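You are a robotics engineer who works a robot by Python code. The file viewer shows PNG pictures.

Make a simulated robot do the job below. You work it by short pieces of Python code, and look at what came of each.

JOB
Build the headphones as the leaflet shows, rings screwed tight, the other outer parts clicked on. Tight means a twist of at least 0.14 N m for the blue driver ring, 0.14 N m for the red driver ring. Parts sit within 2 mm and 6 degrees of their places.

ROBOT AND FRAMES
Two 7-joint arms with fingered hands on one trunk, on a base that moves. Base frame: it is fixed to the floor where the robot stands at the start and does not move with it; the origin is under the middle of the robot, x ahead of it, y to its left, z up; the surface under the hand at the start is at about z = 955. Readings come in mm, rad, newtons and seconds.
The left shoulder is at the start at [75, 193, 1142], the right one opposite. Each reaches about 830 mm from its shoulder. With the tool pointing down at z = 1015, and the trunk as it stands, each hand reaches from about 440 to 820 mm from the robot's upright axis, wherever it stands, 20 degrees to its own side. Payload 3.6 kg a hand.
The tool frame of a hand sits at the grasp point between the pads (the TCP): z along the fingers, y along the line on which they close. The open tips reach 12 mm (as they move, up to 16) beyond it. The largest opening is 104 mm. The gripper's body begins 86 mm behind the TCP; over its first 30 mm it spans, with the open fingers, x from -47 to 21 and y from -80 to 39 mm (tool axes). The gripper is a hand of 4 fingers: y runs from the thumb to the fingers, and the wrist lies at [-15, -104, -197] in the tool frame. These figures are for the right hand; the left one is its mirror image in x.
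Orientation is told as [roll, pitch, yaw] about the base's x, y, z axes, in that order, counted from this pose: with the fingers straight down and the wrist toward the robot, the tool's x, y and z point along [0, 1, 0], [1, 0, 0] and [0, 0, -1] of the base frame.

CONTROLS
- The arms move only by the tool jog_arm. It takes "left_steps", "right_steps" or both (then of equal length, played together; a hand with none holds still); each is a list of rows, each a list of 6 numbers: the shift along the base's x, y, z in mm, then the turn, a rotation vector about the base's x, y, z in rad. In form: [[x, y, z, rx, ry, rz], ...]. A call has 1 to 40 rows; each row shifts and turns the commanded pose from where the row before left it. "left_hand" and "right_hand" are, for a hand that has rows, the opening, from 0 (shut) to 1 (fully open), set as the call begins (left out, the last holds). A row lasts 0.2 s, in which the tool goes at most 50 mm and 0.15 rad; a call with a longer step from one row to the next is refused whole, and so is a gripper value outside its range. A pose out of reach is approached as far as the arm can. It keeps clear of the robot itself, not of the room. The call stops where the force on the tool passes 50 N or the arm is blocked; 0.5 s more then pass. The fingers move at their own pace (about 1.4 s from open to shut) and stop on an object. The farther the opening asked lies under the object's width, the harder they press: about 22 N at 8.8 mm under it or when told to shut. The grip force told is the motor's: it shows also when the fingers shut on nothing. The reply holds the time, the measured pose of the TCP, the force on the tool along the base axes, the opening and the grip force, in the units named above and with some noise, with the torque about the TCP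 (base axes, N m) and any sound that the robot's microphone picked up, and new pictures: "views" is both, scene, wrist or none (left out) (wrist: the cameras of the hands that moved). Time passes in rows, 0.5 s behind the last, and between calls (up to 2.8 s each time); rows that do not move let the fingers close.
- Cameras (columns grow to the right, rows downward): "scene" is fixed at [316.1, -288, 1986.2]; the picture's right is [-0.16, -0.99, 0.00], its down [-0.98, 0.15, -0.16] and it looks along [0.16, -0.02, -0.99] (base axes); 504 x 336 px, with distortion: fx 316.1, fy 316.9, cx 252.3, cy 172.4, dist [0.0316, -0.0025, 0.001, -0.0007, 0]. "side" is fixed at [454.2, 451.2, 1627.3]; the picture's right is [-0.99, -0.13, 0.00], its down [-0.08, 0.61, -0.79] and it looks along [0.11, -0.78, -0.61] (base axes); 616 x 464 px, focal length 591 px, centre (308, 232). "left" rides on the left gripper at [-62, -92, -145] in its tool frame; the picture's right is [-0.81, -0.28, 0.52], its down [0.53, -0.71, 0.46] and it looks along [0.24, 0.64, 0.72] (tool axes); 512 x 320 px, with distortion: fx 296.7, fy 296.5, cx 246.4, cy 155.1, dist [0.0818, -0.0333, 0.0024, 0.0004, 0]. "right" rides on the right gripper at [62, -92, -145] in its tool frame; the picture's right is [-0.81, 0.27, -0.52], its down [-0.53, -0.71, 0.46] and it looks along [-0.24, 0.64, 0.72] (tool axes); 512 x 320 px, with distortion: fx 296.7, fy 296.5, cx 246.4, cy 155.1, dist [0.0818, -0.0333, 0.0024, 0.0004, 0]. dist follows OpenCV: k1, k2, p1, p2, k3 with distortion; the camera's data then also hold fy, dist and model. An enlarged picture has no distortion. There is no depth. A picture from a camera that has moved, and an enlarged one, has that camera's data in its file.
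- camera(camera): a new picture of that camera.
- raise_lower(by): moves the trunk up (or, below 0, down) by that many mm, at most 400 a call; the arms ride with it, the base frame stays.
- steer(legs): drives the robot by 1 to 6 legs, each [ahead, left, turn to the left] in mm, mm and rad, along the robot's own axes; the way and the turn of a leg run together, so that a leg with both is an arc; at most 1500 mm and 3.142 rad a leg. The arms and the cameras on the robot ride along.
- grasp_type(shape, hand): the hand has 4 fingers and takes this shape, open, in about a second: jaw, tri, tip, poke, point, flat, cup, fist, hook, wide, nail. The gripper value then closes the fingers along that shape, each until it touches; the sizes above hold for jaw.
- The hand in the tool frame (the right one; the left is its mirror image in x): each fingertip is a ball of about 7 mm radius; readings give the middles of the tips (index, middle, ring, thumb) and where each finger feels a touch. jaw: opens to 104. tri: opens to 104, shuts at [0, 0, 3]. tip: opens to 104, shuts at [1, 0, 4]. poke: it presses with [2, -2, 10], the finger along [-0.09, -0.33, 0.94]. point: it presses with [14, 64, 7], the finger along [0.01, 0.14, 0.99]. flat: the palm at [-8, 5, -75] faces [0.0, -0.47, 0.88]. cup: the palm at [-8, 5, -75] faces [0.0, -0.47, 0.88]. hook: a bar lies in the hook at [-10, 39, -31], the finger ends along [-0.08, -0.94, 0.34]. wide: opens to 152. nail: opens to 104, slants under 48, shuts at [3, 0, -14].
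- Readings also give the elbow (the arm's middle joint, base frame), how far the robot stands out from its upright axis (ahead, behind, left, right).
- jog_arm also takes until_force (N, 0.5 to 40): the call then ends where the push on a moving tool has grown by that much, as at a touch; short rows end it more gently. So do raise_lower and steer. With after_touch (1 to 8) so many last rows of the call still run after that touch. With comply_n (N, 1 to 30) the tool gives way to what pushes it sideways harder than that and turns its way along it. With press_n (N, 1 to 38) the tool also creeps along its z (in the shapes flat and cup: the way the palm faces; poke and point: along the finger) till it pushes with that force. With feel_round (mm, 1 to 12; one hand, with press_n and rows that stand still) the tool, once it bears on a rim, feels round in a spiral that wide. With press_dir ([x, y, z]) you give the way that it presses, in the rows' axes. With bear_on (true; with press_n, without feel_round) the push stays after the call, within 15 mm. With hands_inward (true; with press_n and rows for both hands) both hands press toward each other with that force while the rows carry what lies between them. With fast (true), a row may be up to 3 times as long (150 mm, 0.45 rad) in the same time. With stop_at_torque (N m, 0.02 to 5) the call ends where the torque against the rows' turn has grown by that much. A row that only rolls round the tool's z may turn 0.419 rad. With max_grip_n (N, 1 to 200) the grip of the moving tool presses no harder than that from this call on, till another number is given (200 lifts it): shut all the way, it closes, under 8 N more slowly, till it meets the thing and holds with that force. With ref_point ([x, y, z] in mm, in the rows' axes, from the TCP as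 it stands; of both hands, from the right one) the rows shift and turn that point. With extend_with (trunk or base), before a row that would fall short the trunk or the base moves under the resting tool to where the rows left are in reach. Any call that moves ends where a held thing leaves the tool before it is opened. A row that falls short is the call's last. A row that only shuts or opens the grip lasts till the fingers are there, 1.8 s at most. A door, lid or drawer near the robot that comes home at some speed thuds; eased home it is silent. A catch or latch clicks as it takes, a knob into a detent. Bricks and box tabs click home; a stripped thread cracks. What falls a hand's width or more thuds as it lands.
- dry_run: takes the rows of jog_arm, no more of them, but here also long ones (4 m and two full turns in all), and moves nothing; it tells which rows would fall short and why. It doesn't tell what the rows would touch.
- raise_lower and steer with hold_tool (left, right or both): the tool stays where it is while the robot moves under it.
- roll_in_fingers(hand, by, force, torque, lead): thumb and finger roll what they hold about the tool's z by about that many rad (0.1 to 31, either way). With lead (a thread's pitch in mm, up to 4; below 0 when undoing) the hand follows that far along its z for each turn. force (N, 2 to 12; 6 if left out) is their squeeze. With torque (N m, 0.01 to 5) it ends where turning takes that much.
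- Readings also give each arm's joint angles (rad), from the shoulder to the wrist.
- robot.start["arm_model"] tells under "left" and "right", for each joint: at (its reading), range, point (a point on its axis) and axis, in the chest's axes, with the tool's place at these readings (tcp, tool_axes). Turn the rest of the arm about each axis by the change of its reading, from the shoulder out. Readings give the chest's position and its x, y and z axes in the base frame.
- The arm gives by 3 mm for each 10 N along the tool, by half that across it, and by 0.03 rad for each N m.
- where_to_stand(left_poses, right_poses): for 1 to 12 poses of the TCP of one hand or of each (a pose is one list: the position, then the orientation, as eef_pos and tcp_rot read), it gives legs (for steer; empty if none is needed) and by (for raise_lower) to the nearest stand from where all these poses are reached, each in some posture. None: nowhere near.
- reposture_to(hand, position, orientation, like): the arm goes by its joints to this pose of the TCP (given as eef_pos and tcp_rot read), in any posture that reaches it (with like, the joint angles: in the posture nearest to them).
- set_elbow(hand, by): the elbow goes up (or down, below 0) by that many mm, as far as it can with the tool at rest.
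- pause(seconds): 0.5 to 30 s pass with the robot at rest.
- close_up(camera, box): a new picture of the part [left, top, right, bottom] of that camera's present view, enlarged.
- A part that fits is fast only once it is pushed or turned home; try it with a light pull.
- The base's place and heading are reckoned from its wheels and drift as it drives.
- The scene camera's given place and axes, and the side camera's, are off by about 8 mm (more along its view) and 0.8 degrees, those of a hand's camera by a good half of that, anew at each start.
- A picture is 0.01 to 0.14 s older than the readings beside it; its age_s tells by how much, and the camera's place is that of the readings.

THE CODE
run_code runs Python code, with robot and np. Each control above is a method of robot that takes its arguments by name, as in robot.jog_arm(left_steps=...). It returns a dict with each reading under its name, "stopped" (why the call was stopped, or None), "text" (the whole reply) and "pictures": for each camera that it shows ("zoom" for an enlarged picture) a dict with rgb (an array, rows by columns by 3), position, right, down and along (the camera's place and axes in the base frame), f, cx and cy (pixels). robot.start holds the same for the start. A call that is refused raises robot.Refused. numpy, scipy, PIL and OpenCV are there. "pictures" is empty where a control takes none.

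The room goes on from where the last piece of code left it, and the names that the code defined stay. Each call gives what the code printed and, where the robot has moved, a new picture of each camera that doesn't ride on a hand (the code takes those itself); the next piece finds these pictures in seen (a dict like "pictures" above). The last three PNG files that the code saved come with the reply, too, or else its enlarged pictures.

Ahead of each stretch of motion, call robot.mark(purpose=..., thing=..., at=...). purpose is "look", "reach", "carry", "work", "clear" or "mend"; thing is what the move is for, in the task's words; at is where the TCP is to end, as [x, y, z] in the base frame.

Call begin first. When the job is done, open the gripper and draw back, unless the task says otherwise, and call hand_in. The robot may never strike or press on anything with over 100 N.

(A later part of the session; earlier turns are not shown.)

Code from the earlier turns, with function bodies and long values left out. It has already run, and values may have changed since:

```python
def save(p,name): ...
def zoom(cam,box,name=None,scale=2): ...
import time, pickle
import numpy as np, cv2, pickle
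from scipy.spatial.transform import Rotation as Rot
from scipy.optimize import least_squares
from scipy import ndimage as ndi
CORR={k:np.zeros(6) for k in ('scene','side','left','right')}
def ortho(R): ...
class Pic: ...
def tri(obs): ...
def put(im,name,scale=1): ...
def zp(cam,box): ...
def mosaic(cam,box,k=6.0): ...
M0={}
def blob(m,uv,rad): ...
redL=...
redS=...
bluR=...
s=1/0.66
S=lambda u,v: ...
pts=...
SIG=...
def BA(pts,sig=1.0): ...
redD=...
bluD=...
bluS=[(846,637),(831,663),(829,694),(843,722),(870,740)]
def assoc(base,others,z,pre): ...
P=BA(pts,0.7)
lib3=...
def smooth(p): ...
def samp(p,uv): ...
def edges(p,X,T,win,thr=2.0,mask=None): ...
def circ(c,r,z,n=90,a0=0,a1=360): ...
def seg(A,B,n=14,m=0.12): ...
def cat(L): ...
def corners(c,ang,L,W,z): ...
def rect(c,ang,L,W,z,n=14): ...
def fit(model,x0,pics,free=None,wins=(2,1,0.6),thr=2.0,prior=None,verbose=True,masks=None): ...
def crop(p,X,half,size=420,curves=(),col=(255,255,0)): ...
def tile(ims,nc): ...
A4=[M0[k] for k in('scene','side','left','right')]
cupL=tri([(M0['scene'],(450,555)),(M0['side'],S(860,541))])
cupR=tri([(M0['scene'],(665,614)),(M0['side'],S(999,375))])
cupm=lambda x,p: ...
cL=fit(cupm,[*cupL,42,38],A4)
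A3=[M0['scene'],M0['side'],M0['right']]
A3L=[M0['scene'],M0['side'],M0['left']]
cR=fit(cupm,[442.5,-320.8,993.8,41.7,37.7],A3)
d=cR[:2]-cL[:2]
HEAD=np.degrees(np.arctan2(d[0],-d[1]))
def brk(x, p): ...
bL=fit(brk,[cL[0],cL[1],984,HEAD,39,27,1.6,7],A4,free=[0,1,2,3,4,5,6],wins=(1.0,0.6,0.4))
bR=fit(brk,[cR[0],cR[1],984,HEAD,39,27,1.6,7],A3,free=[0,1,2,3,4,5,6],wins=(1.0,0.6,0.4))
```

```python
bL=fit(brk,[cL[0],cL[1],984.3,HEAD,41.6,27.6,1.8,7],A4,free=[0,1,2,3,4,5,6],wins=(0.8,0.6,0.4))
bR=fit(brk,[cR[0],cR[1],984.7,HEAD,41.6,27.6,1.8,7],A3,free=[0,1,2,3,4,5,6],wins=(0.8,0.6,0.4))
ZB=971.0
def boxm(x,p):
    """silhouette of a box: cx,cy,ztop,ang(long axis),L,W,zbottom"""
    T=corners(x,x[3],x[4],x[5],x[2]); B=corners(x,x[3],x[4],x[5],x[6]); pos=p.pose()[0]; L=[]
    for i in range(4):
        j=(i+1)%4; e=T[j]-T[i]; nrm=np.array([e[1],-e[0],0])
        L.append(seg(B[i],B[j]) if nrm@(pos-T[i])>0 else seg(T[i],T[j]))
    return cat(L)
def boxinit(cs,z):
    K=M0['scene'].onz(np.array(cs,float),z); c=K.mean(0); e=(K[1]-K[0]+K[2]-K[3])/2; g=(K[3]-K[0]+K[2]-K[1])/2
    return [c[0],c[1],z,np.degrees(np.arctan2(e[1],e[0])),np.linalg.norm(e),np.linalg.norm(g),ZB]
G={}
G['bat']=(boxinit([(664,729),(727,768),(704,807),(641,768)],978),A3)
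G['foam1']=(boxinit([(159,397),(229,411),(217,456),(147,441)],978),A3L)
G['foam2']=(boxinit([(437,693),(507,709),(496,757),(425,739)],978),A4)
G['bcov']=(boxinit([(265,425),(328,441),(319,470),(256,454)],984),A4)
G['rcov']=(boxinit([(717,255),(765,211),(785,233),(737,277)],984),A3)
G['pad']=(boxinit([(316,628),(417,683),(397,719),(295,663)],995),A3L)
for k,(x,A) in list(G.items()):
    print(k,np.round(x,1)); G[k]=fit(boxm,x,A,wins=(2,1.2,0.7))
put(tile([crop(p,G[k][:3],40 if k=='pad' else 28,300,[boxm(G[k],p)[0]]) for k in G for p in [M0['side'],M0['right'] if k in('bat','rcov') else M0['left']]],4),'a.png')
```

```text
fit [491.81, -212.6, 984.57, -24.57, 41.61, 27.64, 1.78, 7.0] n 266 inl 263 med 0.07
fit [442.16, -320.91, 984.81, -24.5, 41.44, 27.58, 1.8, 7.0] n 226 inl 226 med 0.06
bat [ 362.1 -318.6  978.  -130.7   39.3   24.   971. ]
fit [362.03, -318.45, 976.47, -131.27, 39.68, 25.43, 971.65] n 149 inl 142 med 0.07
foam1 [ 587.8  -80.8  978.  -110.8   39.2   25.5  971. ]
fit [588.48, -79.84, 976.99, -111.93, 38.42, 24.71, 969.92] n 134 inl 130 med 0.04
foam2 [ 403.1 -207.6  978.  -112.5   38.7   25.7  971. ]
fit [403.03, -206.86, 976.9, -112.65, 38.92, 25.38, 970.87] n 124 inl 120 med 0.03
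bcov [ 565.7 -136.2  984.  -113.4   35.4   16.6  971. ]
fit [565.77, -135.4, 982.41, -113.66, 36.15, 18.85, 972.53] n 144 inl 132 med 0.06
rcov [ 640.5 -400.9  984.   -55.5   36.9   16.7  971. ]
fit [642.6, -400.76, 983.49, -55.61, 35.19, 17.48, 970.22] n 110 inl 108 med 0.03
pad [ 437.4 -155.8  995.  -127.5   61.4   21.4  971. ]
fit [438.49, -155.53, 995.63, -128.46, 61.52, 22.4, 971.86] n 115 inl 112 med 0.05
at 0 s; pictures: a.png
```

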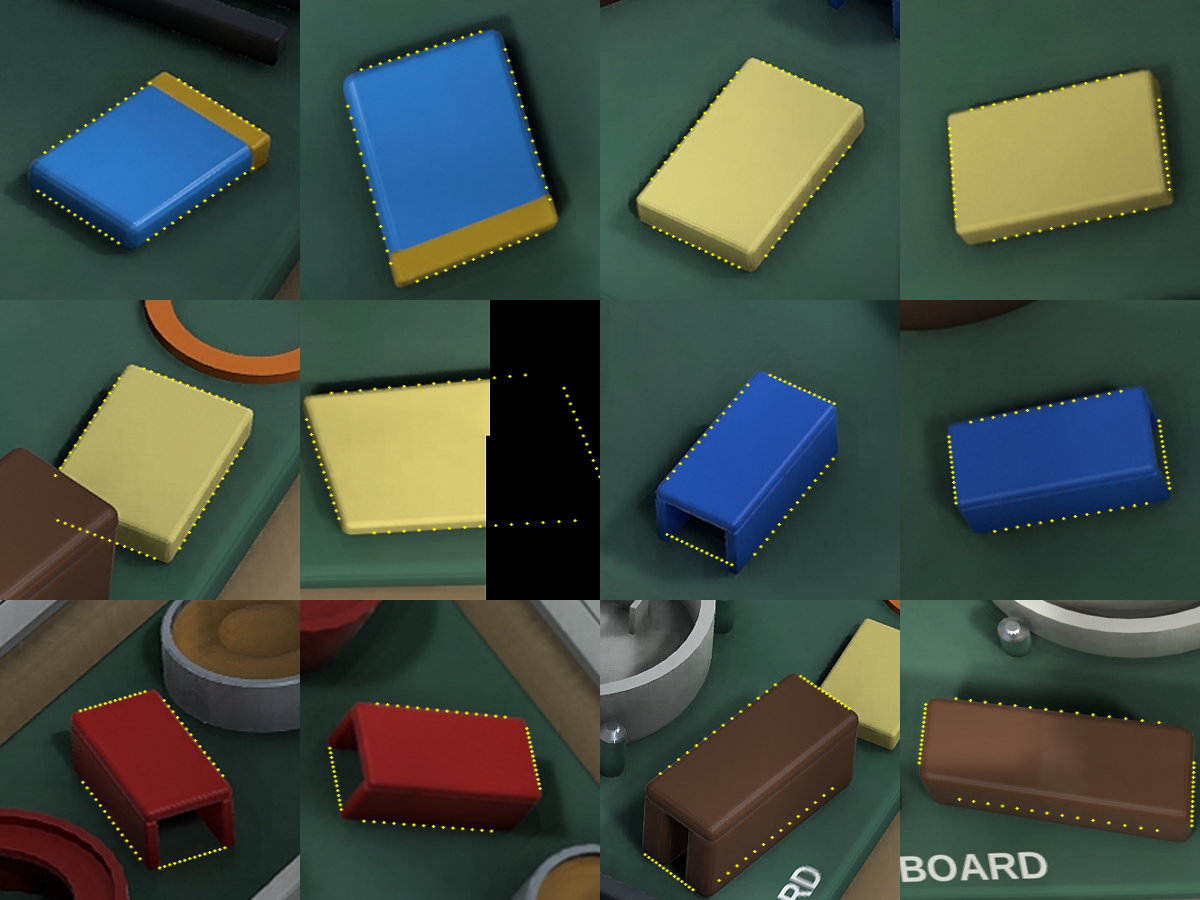

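```python
def facing(x,p,r,z,near=True,half=80,n=40):
    pos=p.pose()[0]; a=np.degrees(np.arctan2(pos[1]-x[1],pos[0]-x[0]))+(0 if near else 180)
    if len(x)>0 and hasattr(p,'_a') and p._a is not None: a=p._a
    return circ(x,r,z,n,a-half,a+half)
def cylm(x,p): # cx,cy,ztop,r,zbot : silhouette
    return cat([facing(x,p,x[3],x[2],False),facing(x,p,x[3],x[4],True)])
def gasm(x,p): # cx,cy,ztop,ro,zbot,ri
    return cat([cylm(x,p),facing(x,p,x[5],x[2],True),facing(x,p,x[5],x[4],False)])
sc=M0['scene']
def I(uv,z): return list(sc.onz(np.array(uv,float),z))
G['g1']=fit(gasm,I((267,106),973)+[19.5,970.5,14.5],A4)
G['g2']=fit(gasm,I((558,746),974)+[19.5,971.5,14.5],A3)
G['d1']=fit(cylm,I((834,255),982)+[19.5,971],A3)
G['d2']=fit(cylm,I((932,276),982)+[19.5,971],A3)
G['m1']=fit(cylm,I((536,199),974)+[23,971],A4)
G['m2']=fit(cylm,I((1038,320),974)+[23,971],A3[:2])
ringm=lambda x,p:cat([cylm(x,p),facing(x,p,x[5],x[6],True)])
G['bring']=fit(ringm,I((368,130),987)+[26.5,971,17,985],A4,wins=(3,2,1,.6))
G['rring']=fit(ringm,I((651,215),987)+[26.5,971,17,985],A4,wins=(3,2,1,.6))
def bafm(x,p): # cx,cy,ztop plate,r,zbot plate, boss ro, boss ri, boss top
    return cat([cylm(x,p),circ(x,x[5],x[7],60),circ(x,x[6],x[7],60)])
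G['rbaf']=fit(bafm,[508.8,-68.5,977.8,41.7,975.5,22.7,20,984.5],A3L,wins=(1.5,1,.6))
G['bbaf']=fit(bafm,[390.2,-433.4,978.3,41.7,976,22.7,20,985],A3[1:],wins=(1.5,1,.6))
ims=[]
for k,m,c in(('g1',gasm,'left'),('d1',cylm,'right'),('m1',cylm,'left'),('bring',ringm,'left'),('rbaf',bafm,'left'),('bbaf',bafm,'right')):
    for p in(M0['side'],M0[c]): ims.append(crop(p,G[k][:3],G[k][3]*1.25,320,[m(G[k],p)[0]]))
put(tile(ims,4),'a.png')
```

```text
fit [766.23, -145.12, 971.97, 19.89, 972.03, 14.8] n 526 inl 497 med 0.06
fit [384.2, -253.84, 972.54, 19.88, 972.53, 14.82] n 377 inl 377 med 0.06
fit [628.71, -445.54, 981.67, 19.7, 970.65] n 210 inl 210 med 0.04
fit [608.03, -497.13, 981.72, 19.71, 970.71] n 209 inl 208 med 0.04
fit [687.7, -287.31, 975.51, 23.18, 970.97] n 219 inl 215 med 0.05
fit [575.62, -552.26, 975.79, 22.96, 969.71] n 119 inl 114 med 0.06
fit [737.28, -200.87, 986.69, 26.85, 969.69, 17.29, 984.71] n 428 inl 428 med 0.05
fit [664.32, -348.69, 985.78, 27.02, 970.02, 17.39, 984.95] n 326 inl 297 med 0.07
fit [508.81, -68.5, 977.64, 41.82, 977.76, 23.06, 20.97, 984.17] n 531 inl 520 med 0.05
fit [390.21, -433.37, 978.29, 41.64, 975.13, 23.06, 20.94, 984.64] n 335 inl 330 med 0.04
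at 0 s; pictures: a.png
```

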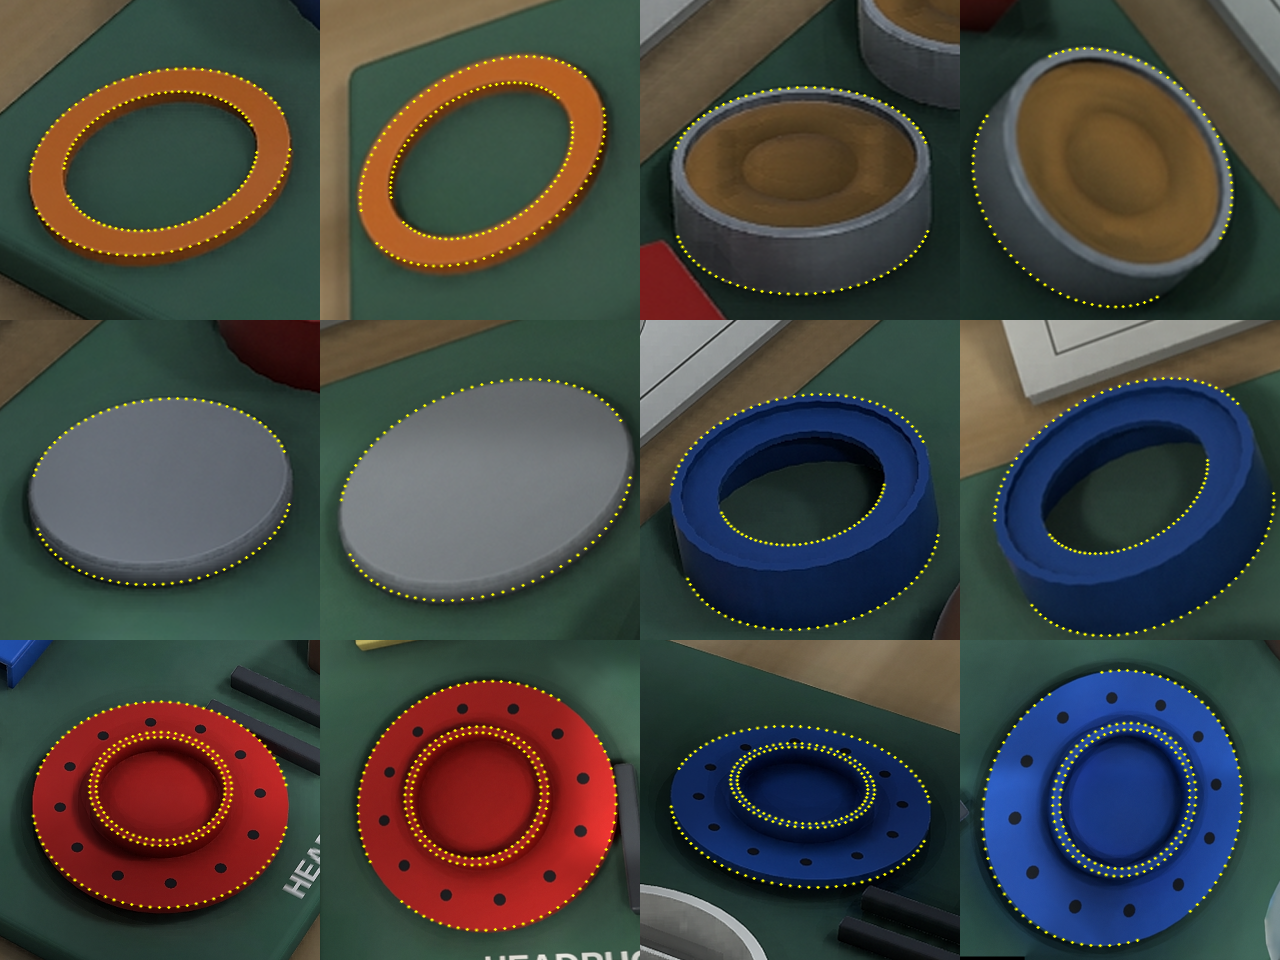

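```python
RT0=np.array([[0,1,0],[1,0,0],[0,0,-1.]]).T
ST=robot.start
def Rw(rpy): return Rot.from_euler('xyz',rpy)
def dry(poses,hand='right'):
    p=np.array(ST[hand+'_eef_pos']); R=Rw(ST[hand+'_tcp_rot']); rows=[]
    for q in poses:
        R2=Rw([0,0,np.radians(q[3])]); rows.append([*(np.array(q[:3])-p),*(R2*R.inv()).as_rotvec()]); p=np.array(q[:3]); R=R2
    r=robot.dry_run(**{hand+'_steps':np.array(rows).tolist()}); return r['text']
T={'bat':(362,-318,980,-41),'pcb':(310,-392,980,-22),'foam1':(588,-80,980,-22),'foam2':(403,-207,980,-22),'cL':(492,-213,985,-24.6),'cR':(442,-321,985,-24.6),'rbaf':(509,-68,985,0),'bbaf':(390,-433,985,-24),
'pad':(438,-155,990,-38.5),'padT':(615,-335,1000,-24.6),'bcov':(566,-135,982,-23.7),'bcovT':(560,-255,1000,65.4),'rcov':(642,-401,982,34.4),'rcovT':(513,-345,1000,65.4),'g1':(766,-145,975,0),'g2':(384,-254,975,-24),'d2':(608,-497,980,-24),'m2':(575,-552,978,-24),'bring':(737,-201,980,0)}
for k,q in T.items(): print(k,dry([(q[0],q[1],1060,q[3]),q]))
print(dry([(400,220,1100,0)],'left'))
```

```text
bat right hand would fall short: row 1, 2 (row 1: joint 4 at its end (1 is at the shoulder); short by 6.0 mm and 0.017 rad; the last pose is in reach with the trunk moved by 100.0 mm; with extend_with the robot looks for a place from which the rows are in reach)
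right fingertips at the last pose, as now bent (base frame): [[409.0, -351.0, 977.0], [398.0, -365.0, 976.0], [387.0, -378.0, 980.0], [317.0, -279.0, 978.0]]
pcb right hand would fall short: row 2 (row 2: joint 4 at its end (1 is at the shoulder); short by 67.0 mm and 0.0 rad; the last pose is in reach with the trunk moved by -100.0 mm; with extend_with the robot looks for a place from which the rows are in reach)
right fingertips at the last pose, as now bent (base frame): [[365.0, -408.0, 977.0], [360.0, -424.0, 976.0], [353.0, -440.0, 980.0], [254.0, -370.0, 978.0]]
foam1 right hand would fall short: row 1, 2 (row 1: the arm would meet the other arm; short by 65.0 mm and 0.052 rad; another posture of the arm reaches the last pose; with extend_with the robot looks for a place from which the rows are in reach)
right fingertips at the last pose, as now bent (base frame): [[643.0, -96.0, 977.0], [638.0, -112.0, 976.0], [631.0, -128.0, 980.0], [532.0, -58.0, 978.0]]
foam2 right hand would fall short: row 2 (row 2: joint 4 at its end (1 is at the shoulder); short by 51.0 mm and 0.0 rad; the last pose is in reach with the trunk moved by -100.0 mm; with extend_with the robot looks for a place from which the rows are in reach)
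right fingertips at the last pose, as now bent (base frame): [[458.0, -223.0, 977.0], [453.0, -239.0, 976.0], [446.0, -255.0, 980.0], [347.0, -185.0, 978.0]]
cL every row is in reach
right fingertips at the last pose, as now bent (base frame): [[546.0, -231.0, 982.0], [540.0, -247.0, 981.0], [533.0, -263.0, 985.0], [438.0, -188.0, 983.0]]
cR every row is in reach
right fingertips at the last pose, as now bent (base frame): [[496.0, -339.0, 982.0], [490.0, -355.0, 981.0], [483.0, -371.0, 985.0], [388.0, -296.0, 983.0]]
rbaf every row is in reach
right fingertips at the last pose, as now bent (base frame): [[566.0, -62.0, 982.0], [567.0, -79.0, 981.0], [567.0, -96.0, 985.0], [449.0, -68.0, 983.0]]
bbaf every row is in reach
right fingertips at the last pose, as now bent (base frame): [[445.0, -451.0, 982.0], [439.0, -467.0, 981.0], [432.0, -482.0, 985.0], [335.0, -409.0, 983.0]]
pad every row is in reach
right fingertips at the last pose, as now bent (base frame): [[486.0, -186.0, 987.0], [476.0, -200.0, 986.0], [466.0, -213.0, 990.0], [391.0, -118.0, 988.0]]
padT every row is in reach
right fingertips at the last pose, as now bent (base frame): [[669.0, -353.0, 997.0], [663.0, -369.0, 996.0], [656.0, -385.0, 1000.0], [561.0, -310.0, 998.0]]
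bcov every row is in reach
right fingertips at the last pose, as now bent (base frame): [[621.0, -153.0, 979.0], [615.0, -169.0, 978.0], [608.0, -184.0, 982.0], [511.0, -111.0, 980.0]]
bcovT every row is in reach
right fingertips at the last pose, as now bent (base frame): [[578.0, -199.0, 997.0], [594.0, -206.0, 996.0], [609.0, -213.0, 1000.0], [535.0, -308.0, 998.0]]
rcov every row is in reach
right fingertips at the last pose, as now bent (base frame): [[686.0, -363.0, 979.0], [696.0, -376.0, 978.0], [706.0, -391.0, 982.0], [592.0, -434.0, 980.0]]
rcovT every row is in reach
right fingertips at the last pose, as now bent (base frame): [[531.0, -289.0, 997.0], [547.0, -296.0, 996.0], [562.0, -303.0, 1000.0], [488.0, -398.0, 998.0]]
g1 right hand would fall short: row 1, 2 (row 1: joint 2 at its end (1 is at the shoulder); short by 94.0 mm and 0.0 rad; another posture of the arm reaches the last pose; with extend_with the robot looks for a place from which the rows are in reach)
right fingertips at the last pose, as now bent (base frame): [[823.0, -139.0, 972.0], [824.0, -156.0, 971.0], [824.0, -173.0, 975.0], [706.0, -145.0, 973.0]]
g2 right hand would fall short: row 1, 2 (row 1: joint 4 at its end (1 is at the shoulder); short by 8.0 mm and 0.017 rad; the last pose is in reach with the trunk moved by 100.0 mm; with extend_with the robot looks for a place from which the rows are in reach)
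right fingertips at the last pose, as now bent (base frame): [[439.0, -272.0, 972.0], [433.0, -288.0, 971.0], [426.0, -303.0, 975.0], [329.0, -230.0, 973.0]]
d2 every row is in reach
right fingertips at the last pose, as now bent (base frame): [[663.0, -515.0, 977.0], [657.0, -531.0, 976.0], [650.0, -546.0, 980.0], [553.0, -473.0, 978.0]]
m2 every row is in reach
right fingertips at the last pose, as now bent (base frame): [[630.0, -570.0, 975.0], [624.0, -586.0, 974.0], [617.0, -601.0, 978.0], [520.0, -528.0, 976.0]]
bring right hand would fall short: row 1, 2 (row 1: joint 2 at its end (1 is at the shoulder); short by 33.0 mm and 0.0 rad; another posture of the arm reaches the last pose; with extend_with the robot looks for a place from which the rows are in reach)
right fingertips at the last pose, as now bent (base frame): [[794.0, -195.0, 977.0], [795.0, -212.0, 976.0], [795.0, -229.0, 980.0], [677.0, -201.0, 978.0]]
every row is in reach
left fingertips at the last pose, as now bent (base frame): [[457.0, 214.0, 1097.0], [458.0, 231.0, 1096.0], [459.0, 248.0, 1100.0], [340.0, 220.0, 1098.0]]
at 0 s; pictures: scene, side
```

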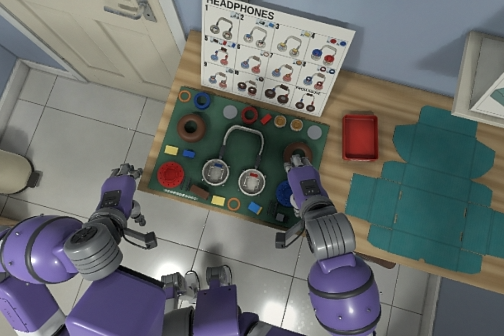

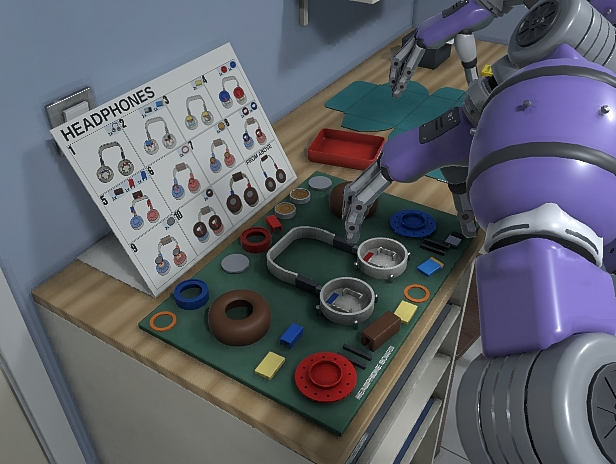

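```python
AM=ST['arm_model']
def rotm(a,t):
    K=np.array([[0,-a[2],a[1]],[a[2],0,-a[0]],[-a[1],a[0],0]]); return np.eye(3)+np.sin(t)*K+(1-np.cos(t))*K@K
ARM={h:dict(at=np.array(AM[h]['at']),rng=np.array(AM[h]['range']),pt=np.array(AM[h]['point']),ax=np.array(AM[h]['axis'])/np.linalg.norm(AM[h]['axis'],axis=1,keepdims=True),tcp=np.array(AM[h]['tcp']),R=ortho(np.array(AM[h]['tool_axes']).T)) for h in AM}
def fk(h,q):
    A=ARM[h]; R=np.eye(3); t=np.zeros(3); ps=[];axs=[]
    for i in range(7):
        ps.append(R@A['pt'][i]+t); axs.append(R@A['ax'][i])
        Ri=rotm(A['ax'][i],q[i]-A['at'][i]); t=t+R@(A['pt'][i]-Ri@A['pt'][i]); R=R@Ri
    return R@A['tcp']+t,R@A['R'],np.array(ps),np.array(axs)
def ik(h,p,Rt,q0,iters=150):
    A=ARM[h]; q=np.array(q0,float); lo,hi=A['rng'].T; mid=(lo+hi)/2
    for it in range(iters):
        tp,R,ps,axs=fk(h,q); e=np.r_[(p-tp)/300,Rot.from_matrix(Rt@R.T).as_rotvec()]
        J=np.vstack([np.cross(axs,tp-ps).T/300,axs.T]); Jp=J.T@np.linalg.inv(J@J.T+1e-3*np.eye(6))
        g=np.exp(-(q-lo)/0.2)-np.exp(-(hi-q)/0.2)
        dq=Jp@e+(np.eye(7)-Jp@J)@g*(0.3 if it<iters-15 else 0); n=abs(dq).max()
        if n>0.25: dq*=0.25/n
        q=np.clip(q+dq,lo,hi)
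        if n<1e-4: break
    return q,np.linalg.norm(e[:3])*300+np.linalg.norm(e[3:])*100,np.minimum(q-lo,hi-q),ps
CP=np.array(ST['chest position']); CA=np.array(ST['chest axes']).T
tp,R,ps,_=fk('right',ST['right_joint angles']); print(CP+CA@tp,CP+CA@ps[3],ST['right_elbow'])
def evalstand(bx,by,bh,dz=0,pitch=None,T=T,h='right',show=False):
    Rb=Rw([0,0,np.radians(bh)]).as_matrix(); ca=CA if pitch is None else Rw([0,np.radians(pitch),0]).as_matrix()
    cp=np.array([bx,by,0])+Rb@(CP+[0,0,dz]); ca=Rb@ca; out={}
    for k,t in T.items():
        m=9
        for z in(0,60):
            p=ca.T@(np.array(t[:3])+[0,0,z]-cp); Rt=ca.T@Rw([0,0,np.radians(t[3])]).as_matrix()@RT0
            q,e,mg,ps=ik(h,p,Rt,ST[h+'_joint angles'],60); m=min(m,mg.min() if e<1 else -e/100)
        out[k]=round(m,2)
        if show: print(k,q.round(2),round(e,1),(cp+ca@ps[3]).round(0))
    return out
t=time.time(); print(evalstand(0,0,0,show=True),time.time()-t)
poses=[[q[0],q[1],q[2],0,0,float(np.radians(q[3]))] for k,q in T.items() if k in('bat','pcb','foam1','foam2','rbaf','bcovT','g1','g2','m2','bring','padT','rcov')]
print(robot.where_to_stand(right_poses=poses)['text'])
```

```text
[ 381.22889532 -409.20224493 1242.36930346] [   9.87415684 -436.45024244 1327.75900669] [10.6, -435.1, 1325.4]
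bat [ 0.7   2.03  0.11  2.51  1.42 -1.43  1.75] 20.3 [  80. -471. 1286.]
pcb [ 1.82  2.13 -0.95  2.51  1.48 -1.24  0.9 ] 6.6 [ -60. -469. 1198.]
foam1 [-0.73  2.57  1.45  1.7   1.21 -1.58  1.58] 51.2 [ 341. -339. 1226.]
foam2 [ 0.02  2.16  0.83  2.51  1.41 -1.39  1.78] 0.0 [ 186. -440. 1301.]
cL [-0.25  2.23  0.99  2.18  1.35 -1.39  1.64] 0.0 [ 235. -424. 1282.]
cR [ 0.42  1.99  0.3   2.3   1.36 -1.23  1.37] 0.0 [ 119. -474. 1274.]
rbaf [-0.59  2.49  1.38  2.06  1.29 -1.38  1.45] 0.0 [ 317. -359. 1255.]
bbaf [ 1.32  2.01 -0.64  2.23  1.43 -1.11  0.92] 0.0 [  10. -483. 1240.]
pad [-0.31  2.43  1.17  2.28  1.51 -1.65  2.12] 0.0 [ 272. -375. 1305.]
padT [-0.37  2.23  0.95  1.57  1.41 -1.17  1.08] 0.0 [ 250. -425. 1261.]
bcov [-0.61  2.5   1.32  1.84  1.27 -1.51  1.6 ] 0.0 [ 320. -358. 1249.]
bcovT [-0.54  2.16  1.17  1.4   2.3  -1.19 -0.84] 0.0 [ 254. -437. 1228.]
rcov [-0.67  2.25  1.16  0.85  2.25 -1.15 -0.76] 0.0 [ 281. -420. 1211.]
rcovT [-0.34  1.97  0.97  1.42  2.35 -1.3  -1.01] 0.0 [ 197. -471. 1223.]
g1 [-0.86  2.57  1.49  0.82  1.39 -1.11  0.55] 182.1 [ 349. -338. 1190.]
g2 [ 0.35  2.05  0.47  2.51  1.39 -1.33  1.67] 24.2 [ 128. -464. 1291.]
d2 [-0.25  2.13  0.6   1.26  1.68 -0.9   0.58] 0.0 [ 218. -449. 1254.]
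m2 [-0.12  2.05  0.45  1.22  1.77 -0.87  0.4 ] 0.0 [ 190. -464. 1250.]
bring [-0.82  2.57  1.43  0.93  1.46 -1.09  0.5 ] 65.9 [ 347. -339. 1201.]
{'bat': np.float64(-0.52), 'pcb': np.float64(-0.39), 'foam1': np.float64(-0.51), 'foam2': np.float64(-0.25), 'cL': np.float64(0.28), 'cR': np.float64(0.16), 'rbaf': np.float64(0.07), 'bbaf': np.float64(0.23), 'pad': np.float64(0.13), 'padT': np.float64(0.33), 'bcov': np.float64(0.07), 'bcovT': np.float64(0.4), 'rcov': np.float64(0.32), 'rcovT': np.float64(0.51), 'g1': np.float64(-1.82), 'g2': np.float64(-0.55), 'd2': np.float64(0.44), 'm2': np.float64(0.52), 'bring': np.float64(-0.66)} 1.2898828983306885
legs: [[75.0, 0.0, 0.0], [0.0, 0.0, 0.524]]
by: -200.0
at 0 s; pictures: scene, side
```

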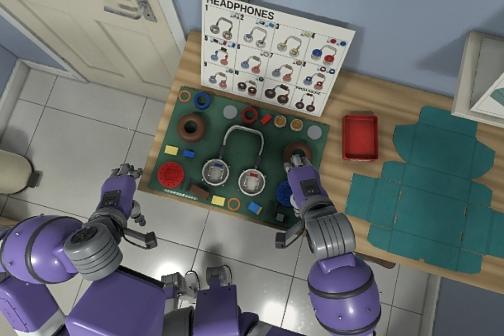

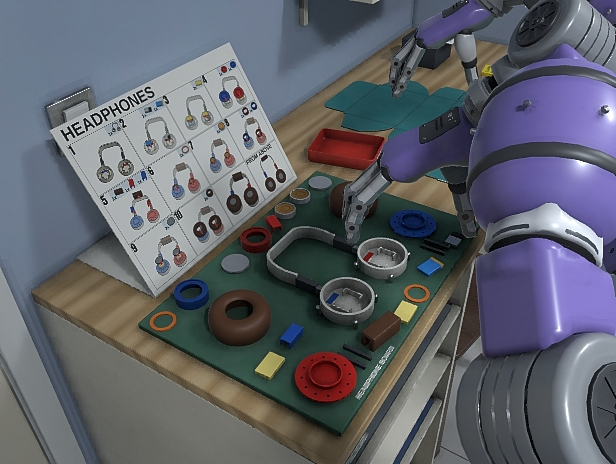

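```python
T2={'bat':[(362,-318,980,-41)],'pcb':[(310,-392,980,-22)],'foam1':[(588,-80,980,-22)],'foam2':[(403,-207,980,-22)],'pad':[(438,-155,990,-38.5)],'rcov':[(642,-401,982,34.4)],'bcovT':[(560,-255,1000,65.4)],'rcovT':[(513,-345,1000,65.4)],
'g1':[(766,-145,975,y) for y in(-25,5)],'g2':[(384,-254,975,y) for y in(-25,20)],'m2':[(575,-552,978,y) for y in(-25,)]}
Tf={(k,i):q for k in T2 for i,q in enumerate(T2[k])}
t=time.time()
for bh in(0,15):
  for bx in(-80,-40,0):
    for by in(0,70,140):
        o=evalstand(bx,by,bh,T=Tf); m={k:float(max(o[(k,i)] for i in range(len(T2[k])))) for k in T2}
        print(bx,by,bh,min(m.values()),m)
print(time.time()-t)
```

```text
-80 0 0 -3.13 {'bat': 0.17, 'pcb': 0.13, 'foam1': -1.36, 'foam2': 0.24, 'pad': 0.08, 'rcov': -0.58, 'bcovT': 0.12, 'rcovT': 0.33, 'g1': -3.13, 'g2': 0.28, 'm2': 0.27}
-80 70 0 -3.32 {'bat': 0.26, 'pcb': 0.31, 'foam1': -0.41, 'foam2': 0.26, 'pad': 0.25, 'rcov': -0.71, 'bcovT': 0.08, 'rcovT': 0.23, 'g1': -3.32, 'g2': 0.4, 'm2': -0.29}
-80 140 0 -2.46 {'bat': 0.41, 'pcb': 0.54, 'foam1': 0.08, 'foam2': 0.34, 'pad': 0.38, 'rcov': -1.07, 'bcovT': -0.21, 'rcovT': -0.35, 'g1': -2.46, 'g2': 0.58, 'm2': -0.83}
-40 0 0 -2.71 {'bat': 0.03, 'pcb': 0.02, 'foam1': -0.88, 'foam2': 0.09, 'pad': 0.11, 'rcov': -0.02, 'bcovT': 0.28, 'rcovT': 0.48, 'g1': -2.71, 'g2': 0.14, 'm2': 0.41}
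-40 70 0 -2.69 {'bat': 0.13, 'pcb': 0.22, 'foam1': 0.02, 'foam2': 0.12, 'pad': 0.27, 'rcov': -0.4, 'bcovT': 0.31, 'rcovT': 0.45, 'g1': -2.69, 'g2': 0.27, 'm2': 0.31}
-40 140 0 -2.76 {'bat': 0.28, 'pcb': 0.45, 'foam1': 0.16, 'foam2': 0.2, 'pad': 0.29, 'rcov': -0.75, 'bcovT': 0.24, 'rcovT': -0.04, 'g1': -2.76, 'g2': 0.45, 'm2': -0.53}
0 0 0 -1.78 {'bat': -0.52, 'pcb': -0.39, 'foam1': -0.51, 'foam2': -0.25, 'pad': 0.13, 'rcov': 0.32, 'bcovT': 0.4, 'rcovT': 0.51, 'g1': -1.78, 'g2': 0.01, 'm2': 0.51}
0 70 0 -1.33 {'bat': 0.0, 'pcb': 0.14, 'foam1': 0.08, 'foam2': -0.13, 'pad': 0.12, 'rcov': -0.06, 'bcovT': 0.45, 'rcovT': 0.47, 'g1': -1.33, 'g2': 0.15, 'm2': 0.49}
0 140 0 -1.19 {'bat': 0.17, 'pcb': 0.35, 'foam1': 0.24, 'foam2': 0.07, 'pad': 0.14, 'rcov': -0.44, 'bcovT': 0.44, 'rcovT': 0.36, 'g1': -1.19, 'g2': 0.34, 'm2': -0.24}
-80 0 15 -2.26 {'bat': 0.03, 'pcb': 0.07, 'foam1': 0.15, 'foam2': 0.07, 'pad': 0.27, 'rcov': -0.11, 'bcovT': 0.53, 'rcovT': 0.52, 'g1': -2.26, 'g2': 0.16, 'm2': 0.64}
-80 70 15 -1.09 {'bat': 0.16, 'pcb': 0.22, 'foam1': 0.29, 'foam2': 0.11, 'pad': 0.24, 'rcov': -0.51, 'bcovT': 0.49, 'rcovT': 0.33, 'g1': -1.09, 'g2': 0.31, 'm2': -0.12}
-80 140 15 -0.98 {'bat': 0.33, 'pcb': 0.23, 'foam1': 0.4, 'foam2': 0.23, 'pad': 0.28, 'rcov': -0.98, 'bcovT': 0.33, 'rcovT': -0.18, 'g1': -0.61, 'g2': 0.48, 'm2': -0.73}
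-40 0 15 -0.47 {'bat': -0.47, 'pcb': -0.06, 'foam1': 0.2, 'foam2': -0.37, 'pad': 0.12, 'rcov': 0.54, 'bcovT': 0.56, 'rcovT': 0.58, 'g1': -0.06, 'g2': 0.03, 'm2': 0.76}
-40 70 15 -0.16 {'bat': 0.04, 'pcb': 0.1, 'foam1': 0.35, 'foam2': -0.11, 'pad': 0.09, 'rcov': -0.16, 'bcovT': 0.52, 'rcovT': 0.43, 'g1': 0.07, 'g2': 0.2, 'm2': 0.65}
-40 140 15 -0.58 {'bat': 0.23, 'pcb': 0.12, 'foam1': 0.45, 'foam2': 0.1, 'pad': 0.13, 'rcov': -0.58, 'bcovT': 0.47, 'rcovT': 0.23, 'g1': 0.06, 'g2': 0.36, 'm2': -0.36}
0 0 15 -1.08 {'bat': -1.06, 'pcb': -0.29, 'foam1': 0.24, 'foam2': -1.08, 'pad': -0.08, 'rcov': 0.63, 'bcovT': 0.61, 'rcovT': 0.56, 'g1': 0.16, 'g2': -0.44, 'm2': 0.71}
0 70 15 -0.77 {'bat': -0.28, 'pcb': -0.11, 'foam1': 0.38, 'foam2': -0.77, 'pad': -0.23, 'rcov': 0.52, 'bcovT': 0.55, 'rcovT': 0.42, 'g1': 0.25, 'g2': 0.1, 'm2': 0.86}
0 140 15 -0.37 {'bat': 0.14, 'pcb': 0.02, 'foam1': 0.48, 'foam2': -0.07, 'pad': -0.03, 'rcov': -0.37, 'bcovT': 0.44, 'rcovT': 0.12, 'g1': 0.3, 'g2': 0.24, 'm2': -0.12}
16.531871795654297
at 0 s; pictures: none, as the robot has not moved
```

```python
TA={'bat':[(362,-318,980,-41)],'pcb':[(310,-392,980,-22)],'foam1':[(588,-80,980,-22)],'foam2':[(403,-207,980,-22)],'pad':[(438,-155,990,-38.5)],'padT':[(615,-335,1000,-24.6)],'bcov':[(566,-135,982,-23.7)],'bcovT':[(560,-255,1000,65.4)]}
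TB={'rcov':[(642,-401,982,34.4)],'rcovT':[(513,-345,1000,65.4)],'g1':[(766,-145,975,y) for y in(0,)],'g2':[(384,-254,975,y) for y in(30,55)],'m2':[(575,-552,978,y) for y in(-10,)],'cR':[(442,-321,1000,0)],'cL':[(492,-213,1000,0)]}
def score(TT,bx,by,bh):
    o=evalstand(bx,by,bh,T={(k,i):q for k in TT for i,q in enumerate(TT[k])}); m={k:float(max(o[(k,i)] for i in range(len(TT[k])))) for k in TT}
    return min(m.values()),(bx,by,bh),m
t=time.time()
RA=sorted([score(TA,bx,by,bh) for bh in(0,8,16) for bx in(-130,-100,-70,-40) for by in(30,70,110)],key=lambda r:-r[0])
for r in RA[:8]: print(r)
RB=sorted([score(TB,bx,by,bh) for bh in(8,16,24) for bx in(-60,-30,0,30) for by in(0,35,70,110)],key=lambda r:-r[0])
for r in RB[:8]: print(r)
print(time.time()-t)
put(zp('scene',[60,190,300,336]).rgb,'a.png',2)
```

```text
(0.23, (-100, 110, 16), {'bat': 0.31, 'pcb': 0.25, 'foam1': 0.35, 'foam2': 0.23, 'pad': 0.32, 'padT': 0.46, 'bcov': 0.44, 'bcovT': 0.37})
(0.19, (-70, 110, 8), {'bat': 0.25, 'pcb': 0.35, 'foam1': 0.24, 'foam2': 0.19, 'pad': 0.29, 'padT': 0.39, 'bcov': 0.35, 'bcovT': 0.38})
(0.18, (-100, 70, 16), {'bat': 0.22, 'pcb': 0.25, 'foam1': 0.28, 'foam2': 0.18, 'pad': 0.31, 'padT': 0.45, 'bcov': 0.39, 'bcovT': 0.48})
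(0.16, (-130, 30, 16), {'bat': 0.24, 'pcb': 0.28, 'foam1': 0.16, 'foam2': 0.25, 'pad': 0.39, 'padT': 0.36, 'bcov': 0.29, 'bcovT': 0.37})
(0.14, (-70, 70, 8), {'bat': 0.16, 'pcb': 0.27, 'foam1': 0.16, 'foam2': 0.14, 'pad': 0.29, 'padT': 0.38, 'bcov': 0.29, 'bcovT': 0.41})
(0.14, (-100, 30, 16), {'bat': 0.14, 'pcb': 0.2, 'foam1': 0.21, 'foam2': 0.14, 'pad': 0.32, 'padT': 0.43, 'bcov': 0.33, 'bcovT': 0.49})
(0.13, (-70, 110, 16), {'bat': 0.22, 'pcb': 0.17, 'foam1': 0.39, 'foam2': 0.13, 'pad': 0.21, 'padT': 0.53, 'bcov': 0.48, 'bcovT': 0.48})
(0.11, (-40, 110, 0), {'bat': 0.21, 'pcb': 0.35, 'foam1': 0.11, 'foam2': 0.16, 'pad': 0.27, 'padT': 0.31, 'bcov': 0.24, 'bcovT': 0.29})
(0.21, (0, 70, 16), {'rcov': 0.52, 'rcovT': 0.43, 'g1': 0.27, 'g2': 0.34, 'm2': 0.65, 'cR': 0.32, 'cL': 0.21})
(0.21, (-30, 35, 24), {'rcov': 0.42, 'rcovT': 0.48, 'g1': 0.32, 'g2': 0.28, 'm2': 0.78, 'cR': 0.29, 'cL': 0.21})
(0.2, (30, 110, 8), {'rcov': 0.41, 'rcovT': 0.23, 'g1': 0.2, 'g2': 0.4, 'm2': 0.53, 'cR': 0.37, 'cL': 0.24})
(0.2, (30, 110, 16), {'rcov': 0.5, 'rcovT': 0.39, 'g1': 0.38, 'g2': 0.27, 'm2': 0.53, 'cR': 0.27, 'cL': 0.2})
(0.18, (-60, 0, 24), {'rcov': 0.57, 'rcovT': 0.51, 'g1': 0.18, 'g2': 0.3, 'm2': 0.82, 'cR': 0.29, 'cL': 0.28})
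(0.17, (-30, 0, 24), {'rcov': 0.48, 'rcovT': 0.55, 'g1': 0.28, 'g2': 0.22, 'm2': 0.7, 'cR': 0.2, 'cL': 0.17})
(0.17, (0, 70, 24), {'rcov': 0.4, 'rcovT': 0.43, 'g1': 0.43, 'g2': 0.17, 'm2': 0.71, 'cR': 0.19, 'cL': 0.18})
(0.16, (30, 70, 8), {'rcov': 0.53, 'rcovT': 0.32, 'g1': 0.16, 'g2': 0.27, 'm2': 0.8, 'cR': 0.26, 'cL': 0.17})
43.47937369346619
at 0 s; pictures: a.png
```

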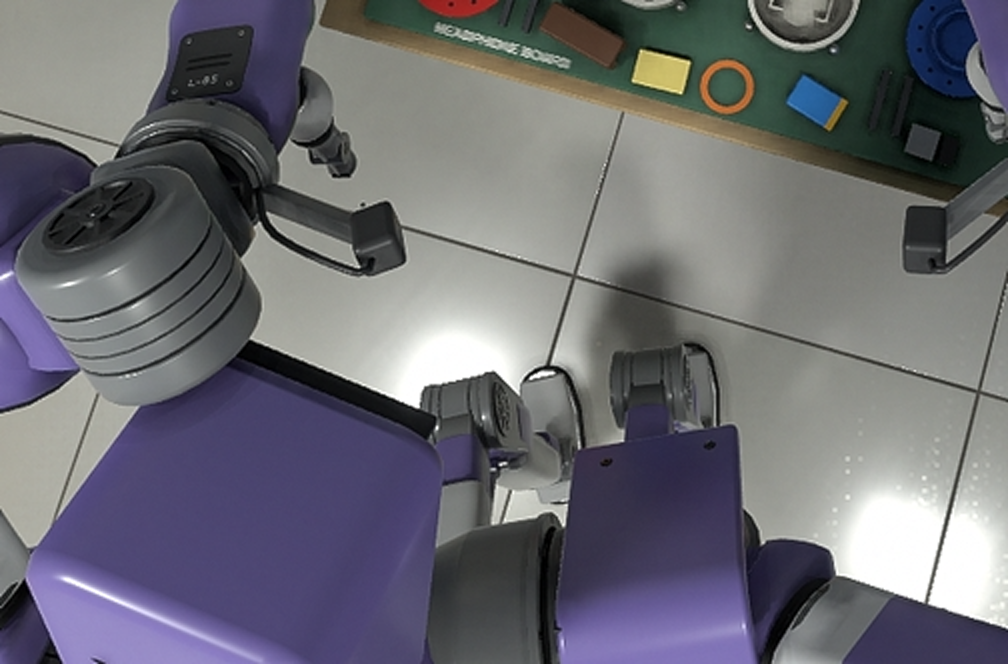

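```python
HEAD=-24.58; a=np.radians(HEAD); VV=np.array([np.cos(a),np.sin(a),0]); UU=np.array([VV[1],-VV[0],0]); OO=np.array([*(cL[:2]+cR[:2])/2,0])
def uv(X): d=np.array(X)[...,:3]-OO; return np.stack([d@UU,d@VV,d[...,2]],-1).round(2)
Rr,Ll,Sd=M0['right'],M0['left'],M0['side']
for n,o in {'slL far-left top':[(Ll,(849,631)),(Rr,(615,603)),(sc,(488,393))],'slL far-right top':[(Ll,(905,619)),(Rr,(637,639)),(sc,(511,398))],'slL near-left':[(Ll,(883,762)),(Rr,(469,653))],'slL near-right':[(Ll,(941,751)),(Rr,(489,692))],
 'slR far-left':[(Rr,(899,975)),(sc,(701,451)),(Sd,S(804,317))],'slR near-left':[(Rr,(771,1043)),(sc,(684,518))],'band mid near top':[(Ll,(1108,306)),(Rr,(984,708))],'band mid far top':[(Ll,(1106,293)),(Rr,(993,702))],'band mid bottom':[(Ll,(1108,371)),(Rr,(961,742))]}.items():
    X=tri(o); print(n,X.round(1),uv(X))
def slm(x,p):
    T=corners(x,x[3],x[4],x[5],x[2]); return cat([seg(T[i],T[(i+1)%4],16 if i%2==0 else 6,0.15) for i in range(4)])
X=OO-52.5*UU+71*VV
put(tile([crop(p,OO+s_*UU*59.5+71*VV+[0,0,985],35,450) for s_,p in((-1,Ll),(-1,Rr),(-1,Sd),(1,sc),(1,Rr),(1,Sd))],3),'a.png')
put(tile([crop(p,OO+155*VV+[0,0,985],60,450) for p in(sc,Ll,Rr)]+[crop(p,[310,-392,975],32,450) for p in(sc,Sd)],3),'b.png')
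```

```text
slL far-left top [ 578.2 -246.   988.8] [-65.17  92.41 988.85]
slL far-right top [ 573.5 -256.5  988. ] [-53.65  92.51 987.97]
slL near-left [ 544.2 -230.7  988.5] [-64.91  55.13 988.53]
slL near-right [ 538.2 -240.2  989.2] [-53.82  53.64 989.23]
slR far-left [ 528.8 -354.4  987.1] [ 53.96  92.6  987.14]
slR near-left [ 492.5 -338.9  993.7] [ 54.94  53.11 993.72]
band mid near top [ 614.7 -334.7  991. ] [3.1000e-01 1.6243e+02 9.9098e+02]
band mid far top [ 616.8 -335.8  992.8] [4.5000e-01 1.6481e+02 9.9279e+02]
band mid bottom [ 614.2 -334.   971.2] [-1.0000e-01  1.6173e+02  9.7120e+02]
at 0 s; pictures: a.png, b.png
```

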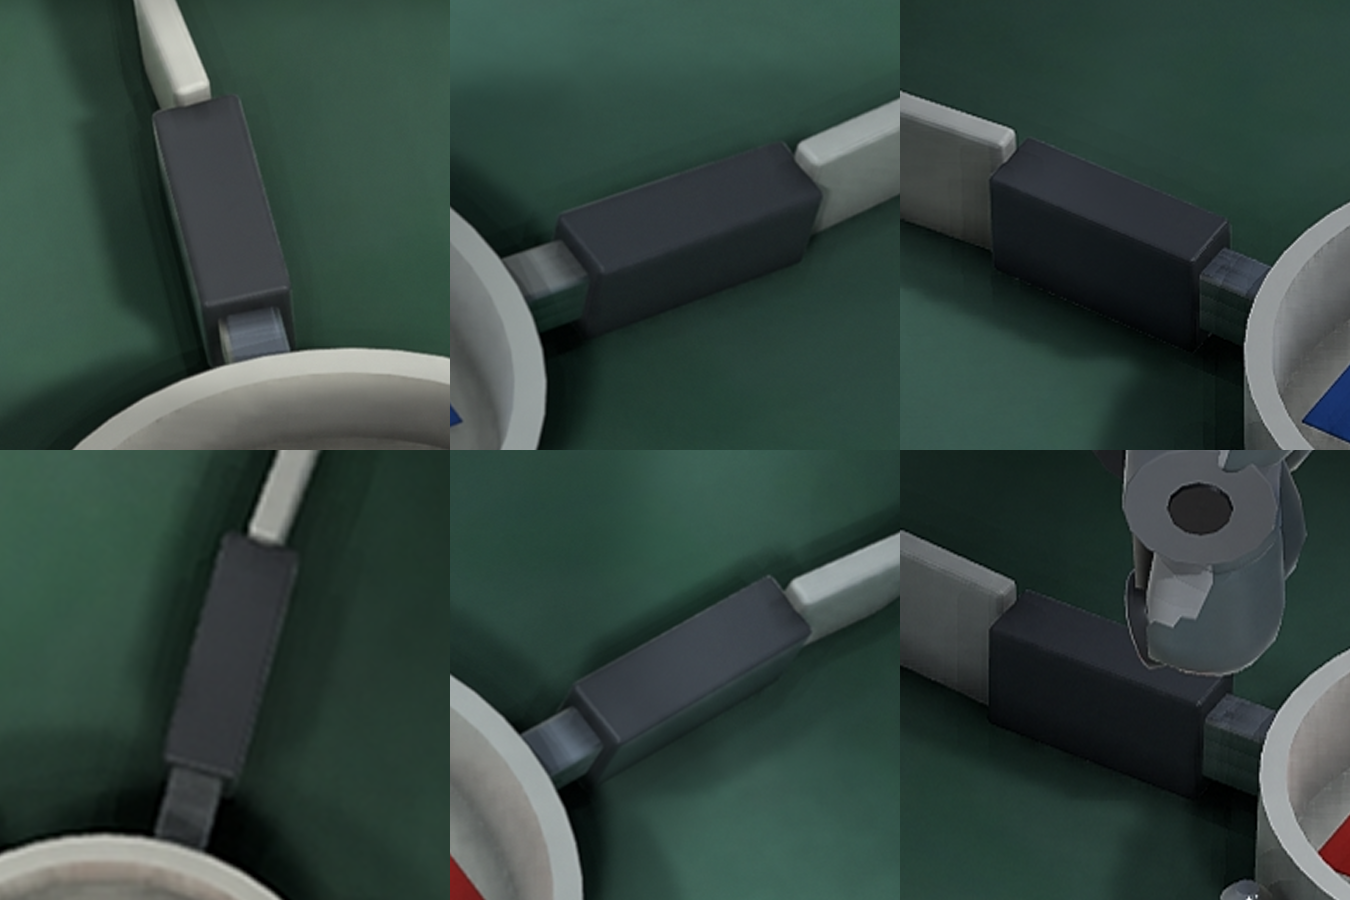

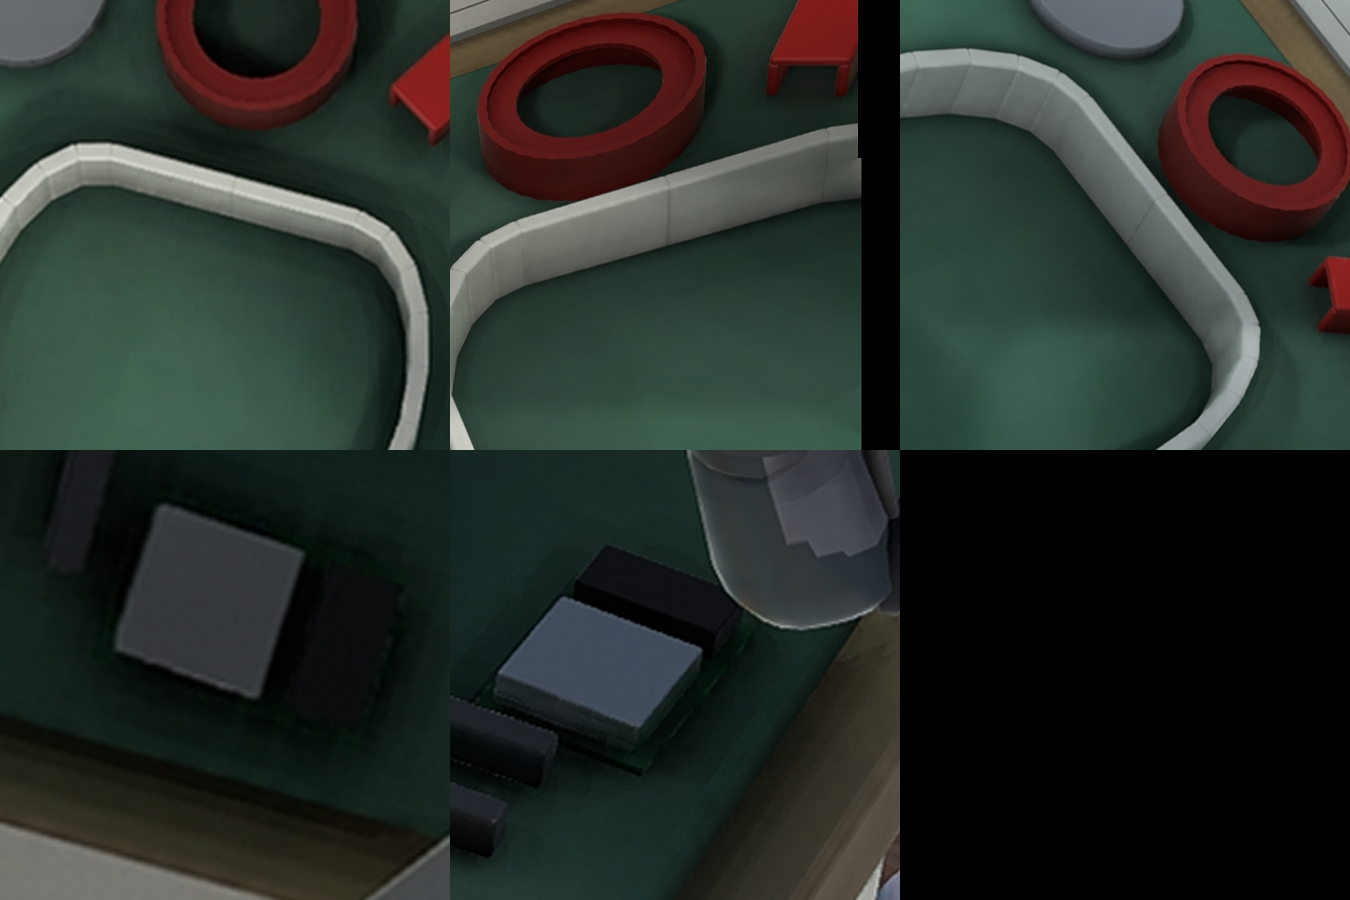

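```python
def show(r,keys=('stopped','clock','right_eef_pos','right_tcp_rot','right_wrist_force','right_moment','right_width','right_gripper_force','right_fingertips')):
    global ST
    if 'right_eef_pos' in r: ST=r
    print(r['text'])
robot.mark(purpose='reach',thing='battery',at=[372,-192,1242])
r=robot.steer(legs=[[-82,122,0.244]]); show(r)
r=robot.grasp_type(shape='tip',hand='right'); show(r)
```

```text
clock: 2.1
left_eef_pos: [323.0, 158.2, 1251.8]
left_tcp_rot: [0.0, 0.001, 0.238]
left_wrist_force: [0.7, 0.6, 0.1]
left_moment: [0.01, -0.02, 0.03]
left_width: 103.6
left_gripper_force: 0.2
left_shape: jaw
left_fingertips: [[-6.5, 58.3, 2.3], [11.5, 58.7, 3.6], [28.2, 60.5, -0.7], [0.1, -59.4, 2.7]]
left_joint angles: [2.644, 0.164, -1.121, 1.642, 1.499, -2.011, 1.44]
left_elbow: [178.7, 402.4, 1312.4]
right_eef_pos: [371.3, -196.5, 1242.4]
right_tcp_rot: [0.002, 0.0, 0.238]
right_wrist_force: [-0.5, 0.2, -0.2]
right_moment: [-0.02, 0.02, 0.02]
right_width: 103.6
right_gripper_force: 0.1
right_shape: jaw
right_fingertips: [[6.2, 57.7, 2.5], [-11.3, 58.7, 3.8], [-26.8, 59.1, 0.5], [-0.3, -58.5, 2.1]]
right_joint angles: [1.016, 2.25, -0.047, 1.763, 2.217, -1.26, 0.126]
right_elbow: [21.6, -310.7, 1324.9]
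trunk travel left (down, up): [-375.0, 161.0]
robot x, y, heading: [-94.6, 110.9, 0.239]
stands out: [493.0, 266.0, 284.0, 506.0]
chest position: [-38.3, 124.0, 1151.0]
chest axes: [[0.8408, 0.205, -0.501], [-0.2372, 0.9715, -0.0004], [0.4866, 0.1192, 0.8654]]
clock: 3.0
left_eef_pos: [323.2, 158.0, 1251.7]
left_tcp_rot: [0.0, 0.001, 0.238]
left_wrist_force: [0.8, 0.5, -0.3]
left_moment: [0.0, 0.01, 0.01]
left_width: 103.6
left_gripper_force: 0.1
left_shape: jaw
left_fingertips: [[-6.5, 58.3, 2.3], [11.5, 58.7, 3.6], [28.2, 60.5, -0.7], [0.1, -59.4, 2.7]]
left_joint angles: [2.644, 0.164, -1.121, 1.642, 1.499, -2.011, 1.44]
left_elbow: [178.7, 402.4, 1312.4]
right_eef_pos: [371.6, -196.7, 1242.2]
right_tcp_rot: [0.002, 0.0, 0.238]
right_wrist_force: [0.0, -0.2, -0.8]
right_moment: [-0.03, 0.01, -0.02]
right_width: 98.6
right_gripper_force: 0.0
right_shape: tip
right_fingertips: [[-0.5, 57.6, 3.4], [-9.4, -3.4, -46.0], [-25.4, -7.2, -49.5], [-0.3, -58.5, 2.1]]
right_joint angles: [1.016, 2.25, -0.047, 1.763, 2.217, -1.26, 0.126]
right_elbow: [20.0, -310.2, 1325.2]
trunk travel left (down, up): [-375.0, 161.0]
robot x, y, heading: [-94.8, 111.1, 0.239]
stands out: [493.0, 266.0, 283.0, 507.0]
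chest position: [-38.2, 123.9, 1151.0]
chest axes: [[0.8406, 0.2053, -0.5012], [-0.2373, 0.9714, 0.0], [0.4869, 0.119, 0.8653]]
at 3 s; pictures: scene, side
```

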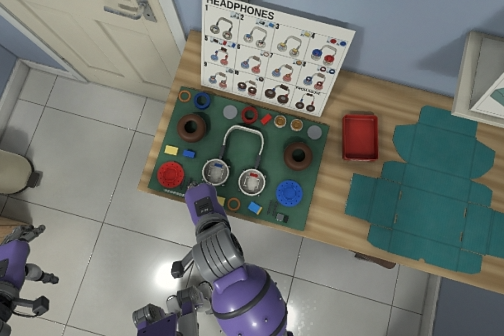

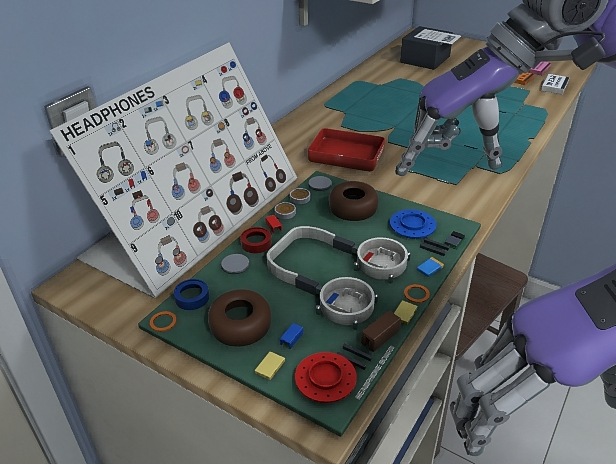

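```python
def tool(r=None):
    r=r or ST; return np.array(r['right_eef_pos'],float),Rw(r['right_tcp_rot']).as_matrix()@RT0
M1={'scene':mosaic('scene',[225,110,335,236]),'side':mosaic('side',[320,170,485,300]),'right':mosaic('right',[0,0,260,320])}
M1['right'].tool=tool()
hs=mosaic('side',[385,60,515,185])
put(M1['right'].rgb,'a.png',0.5); put(hs.rgb,'b.png')
put(tile([crop(p,[310,-392,975],32,450) for p in(M1['scene'],M1['side'])],2),'c.png')
```

```text
at 3 s; pictures: a.png, b.png, c.png
```

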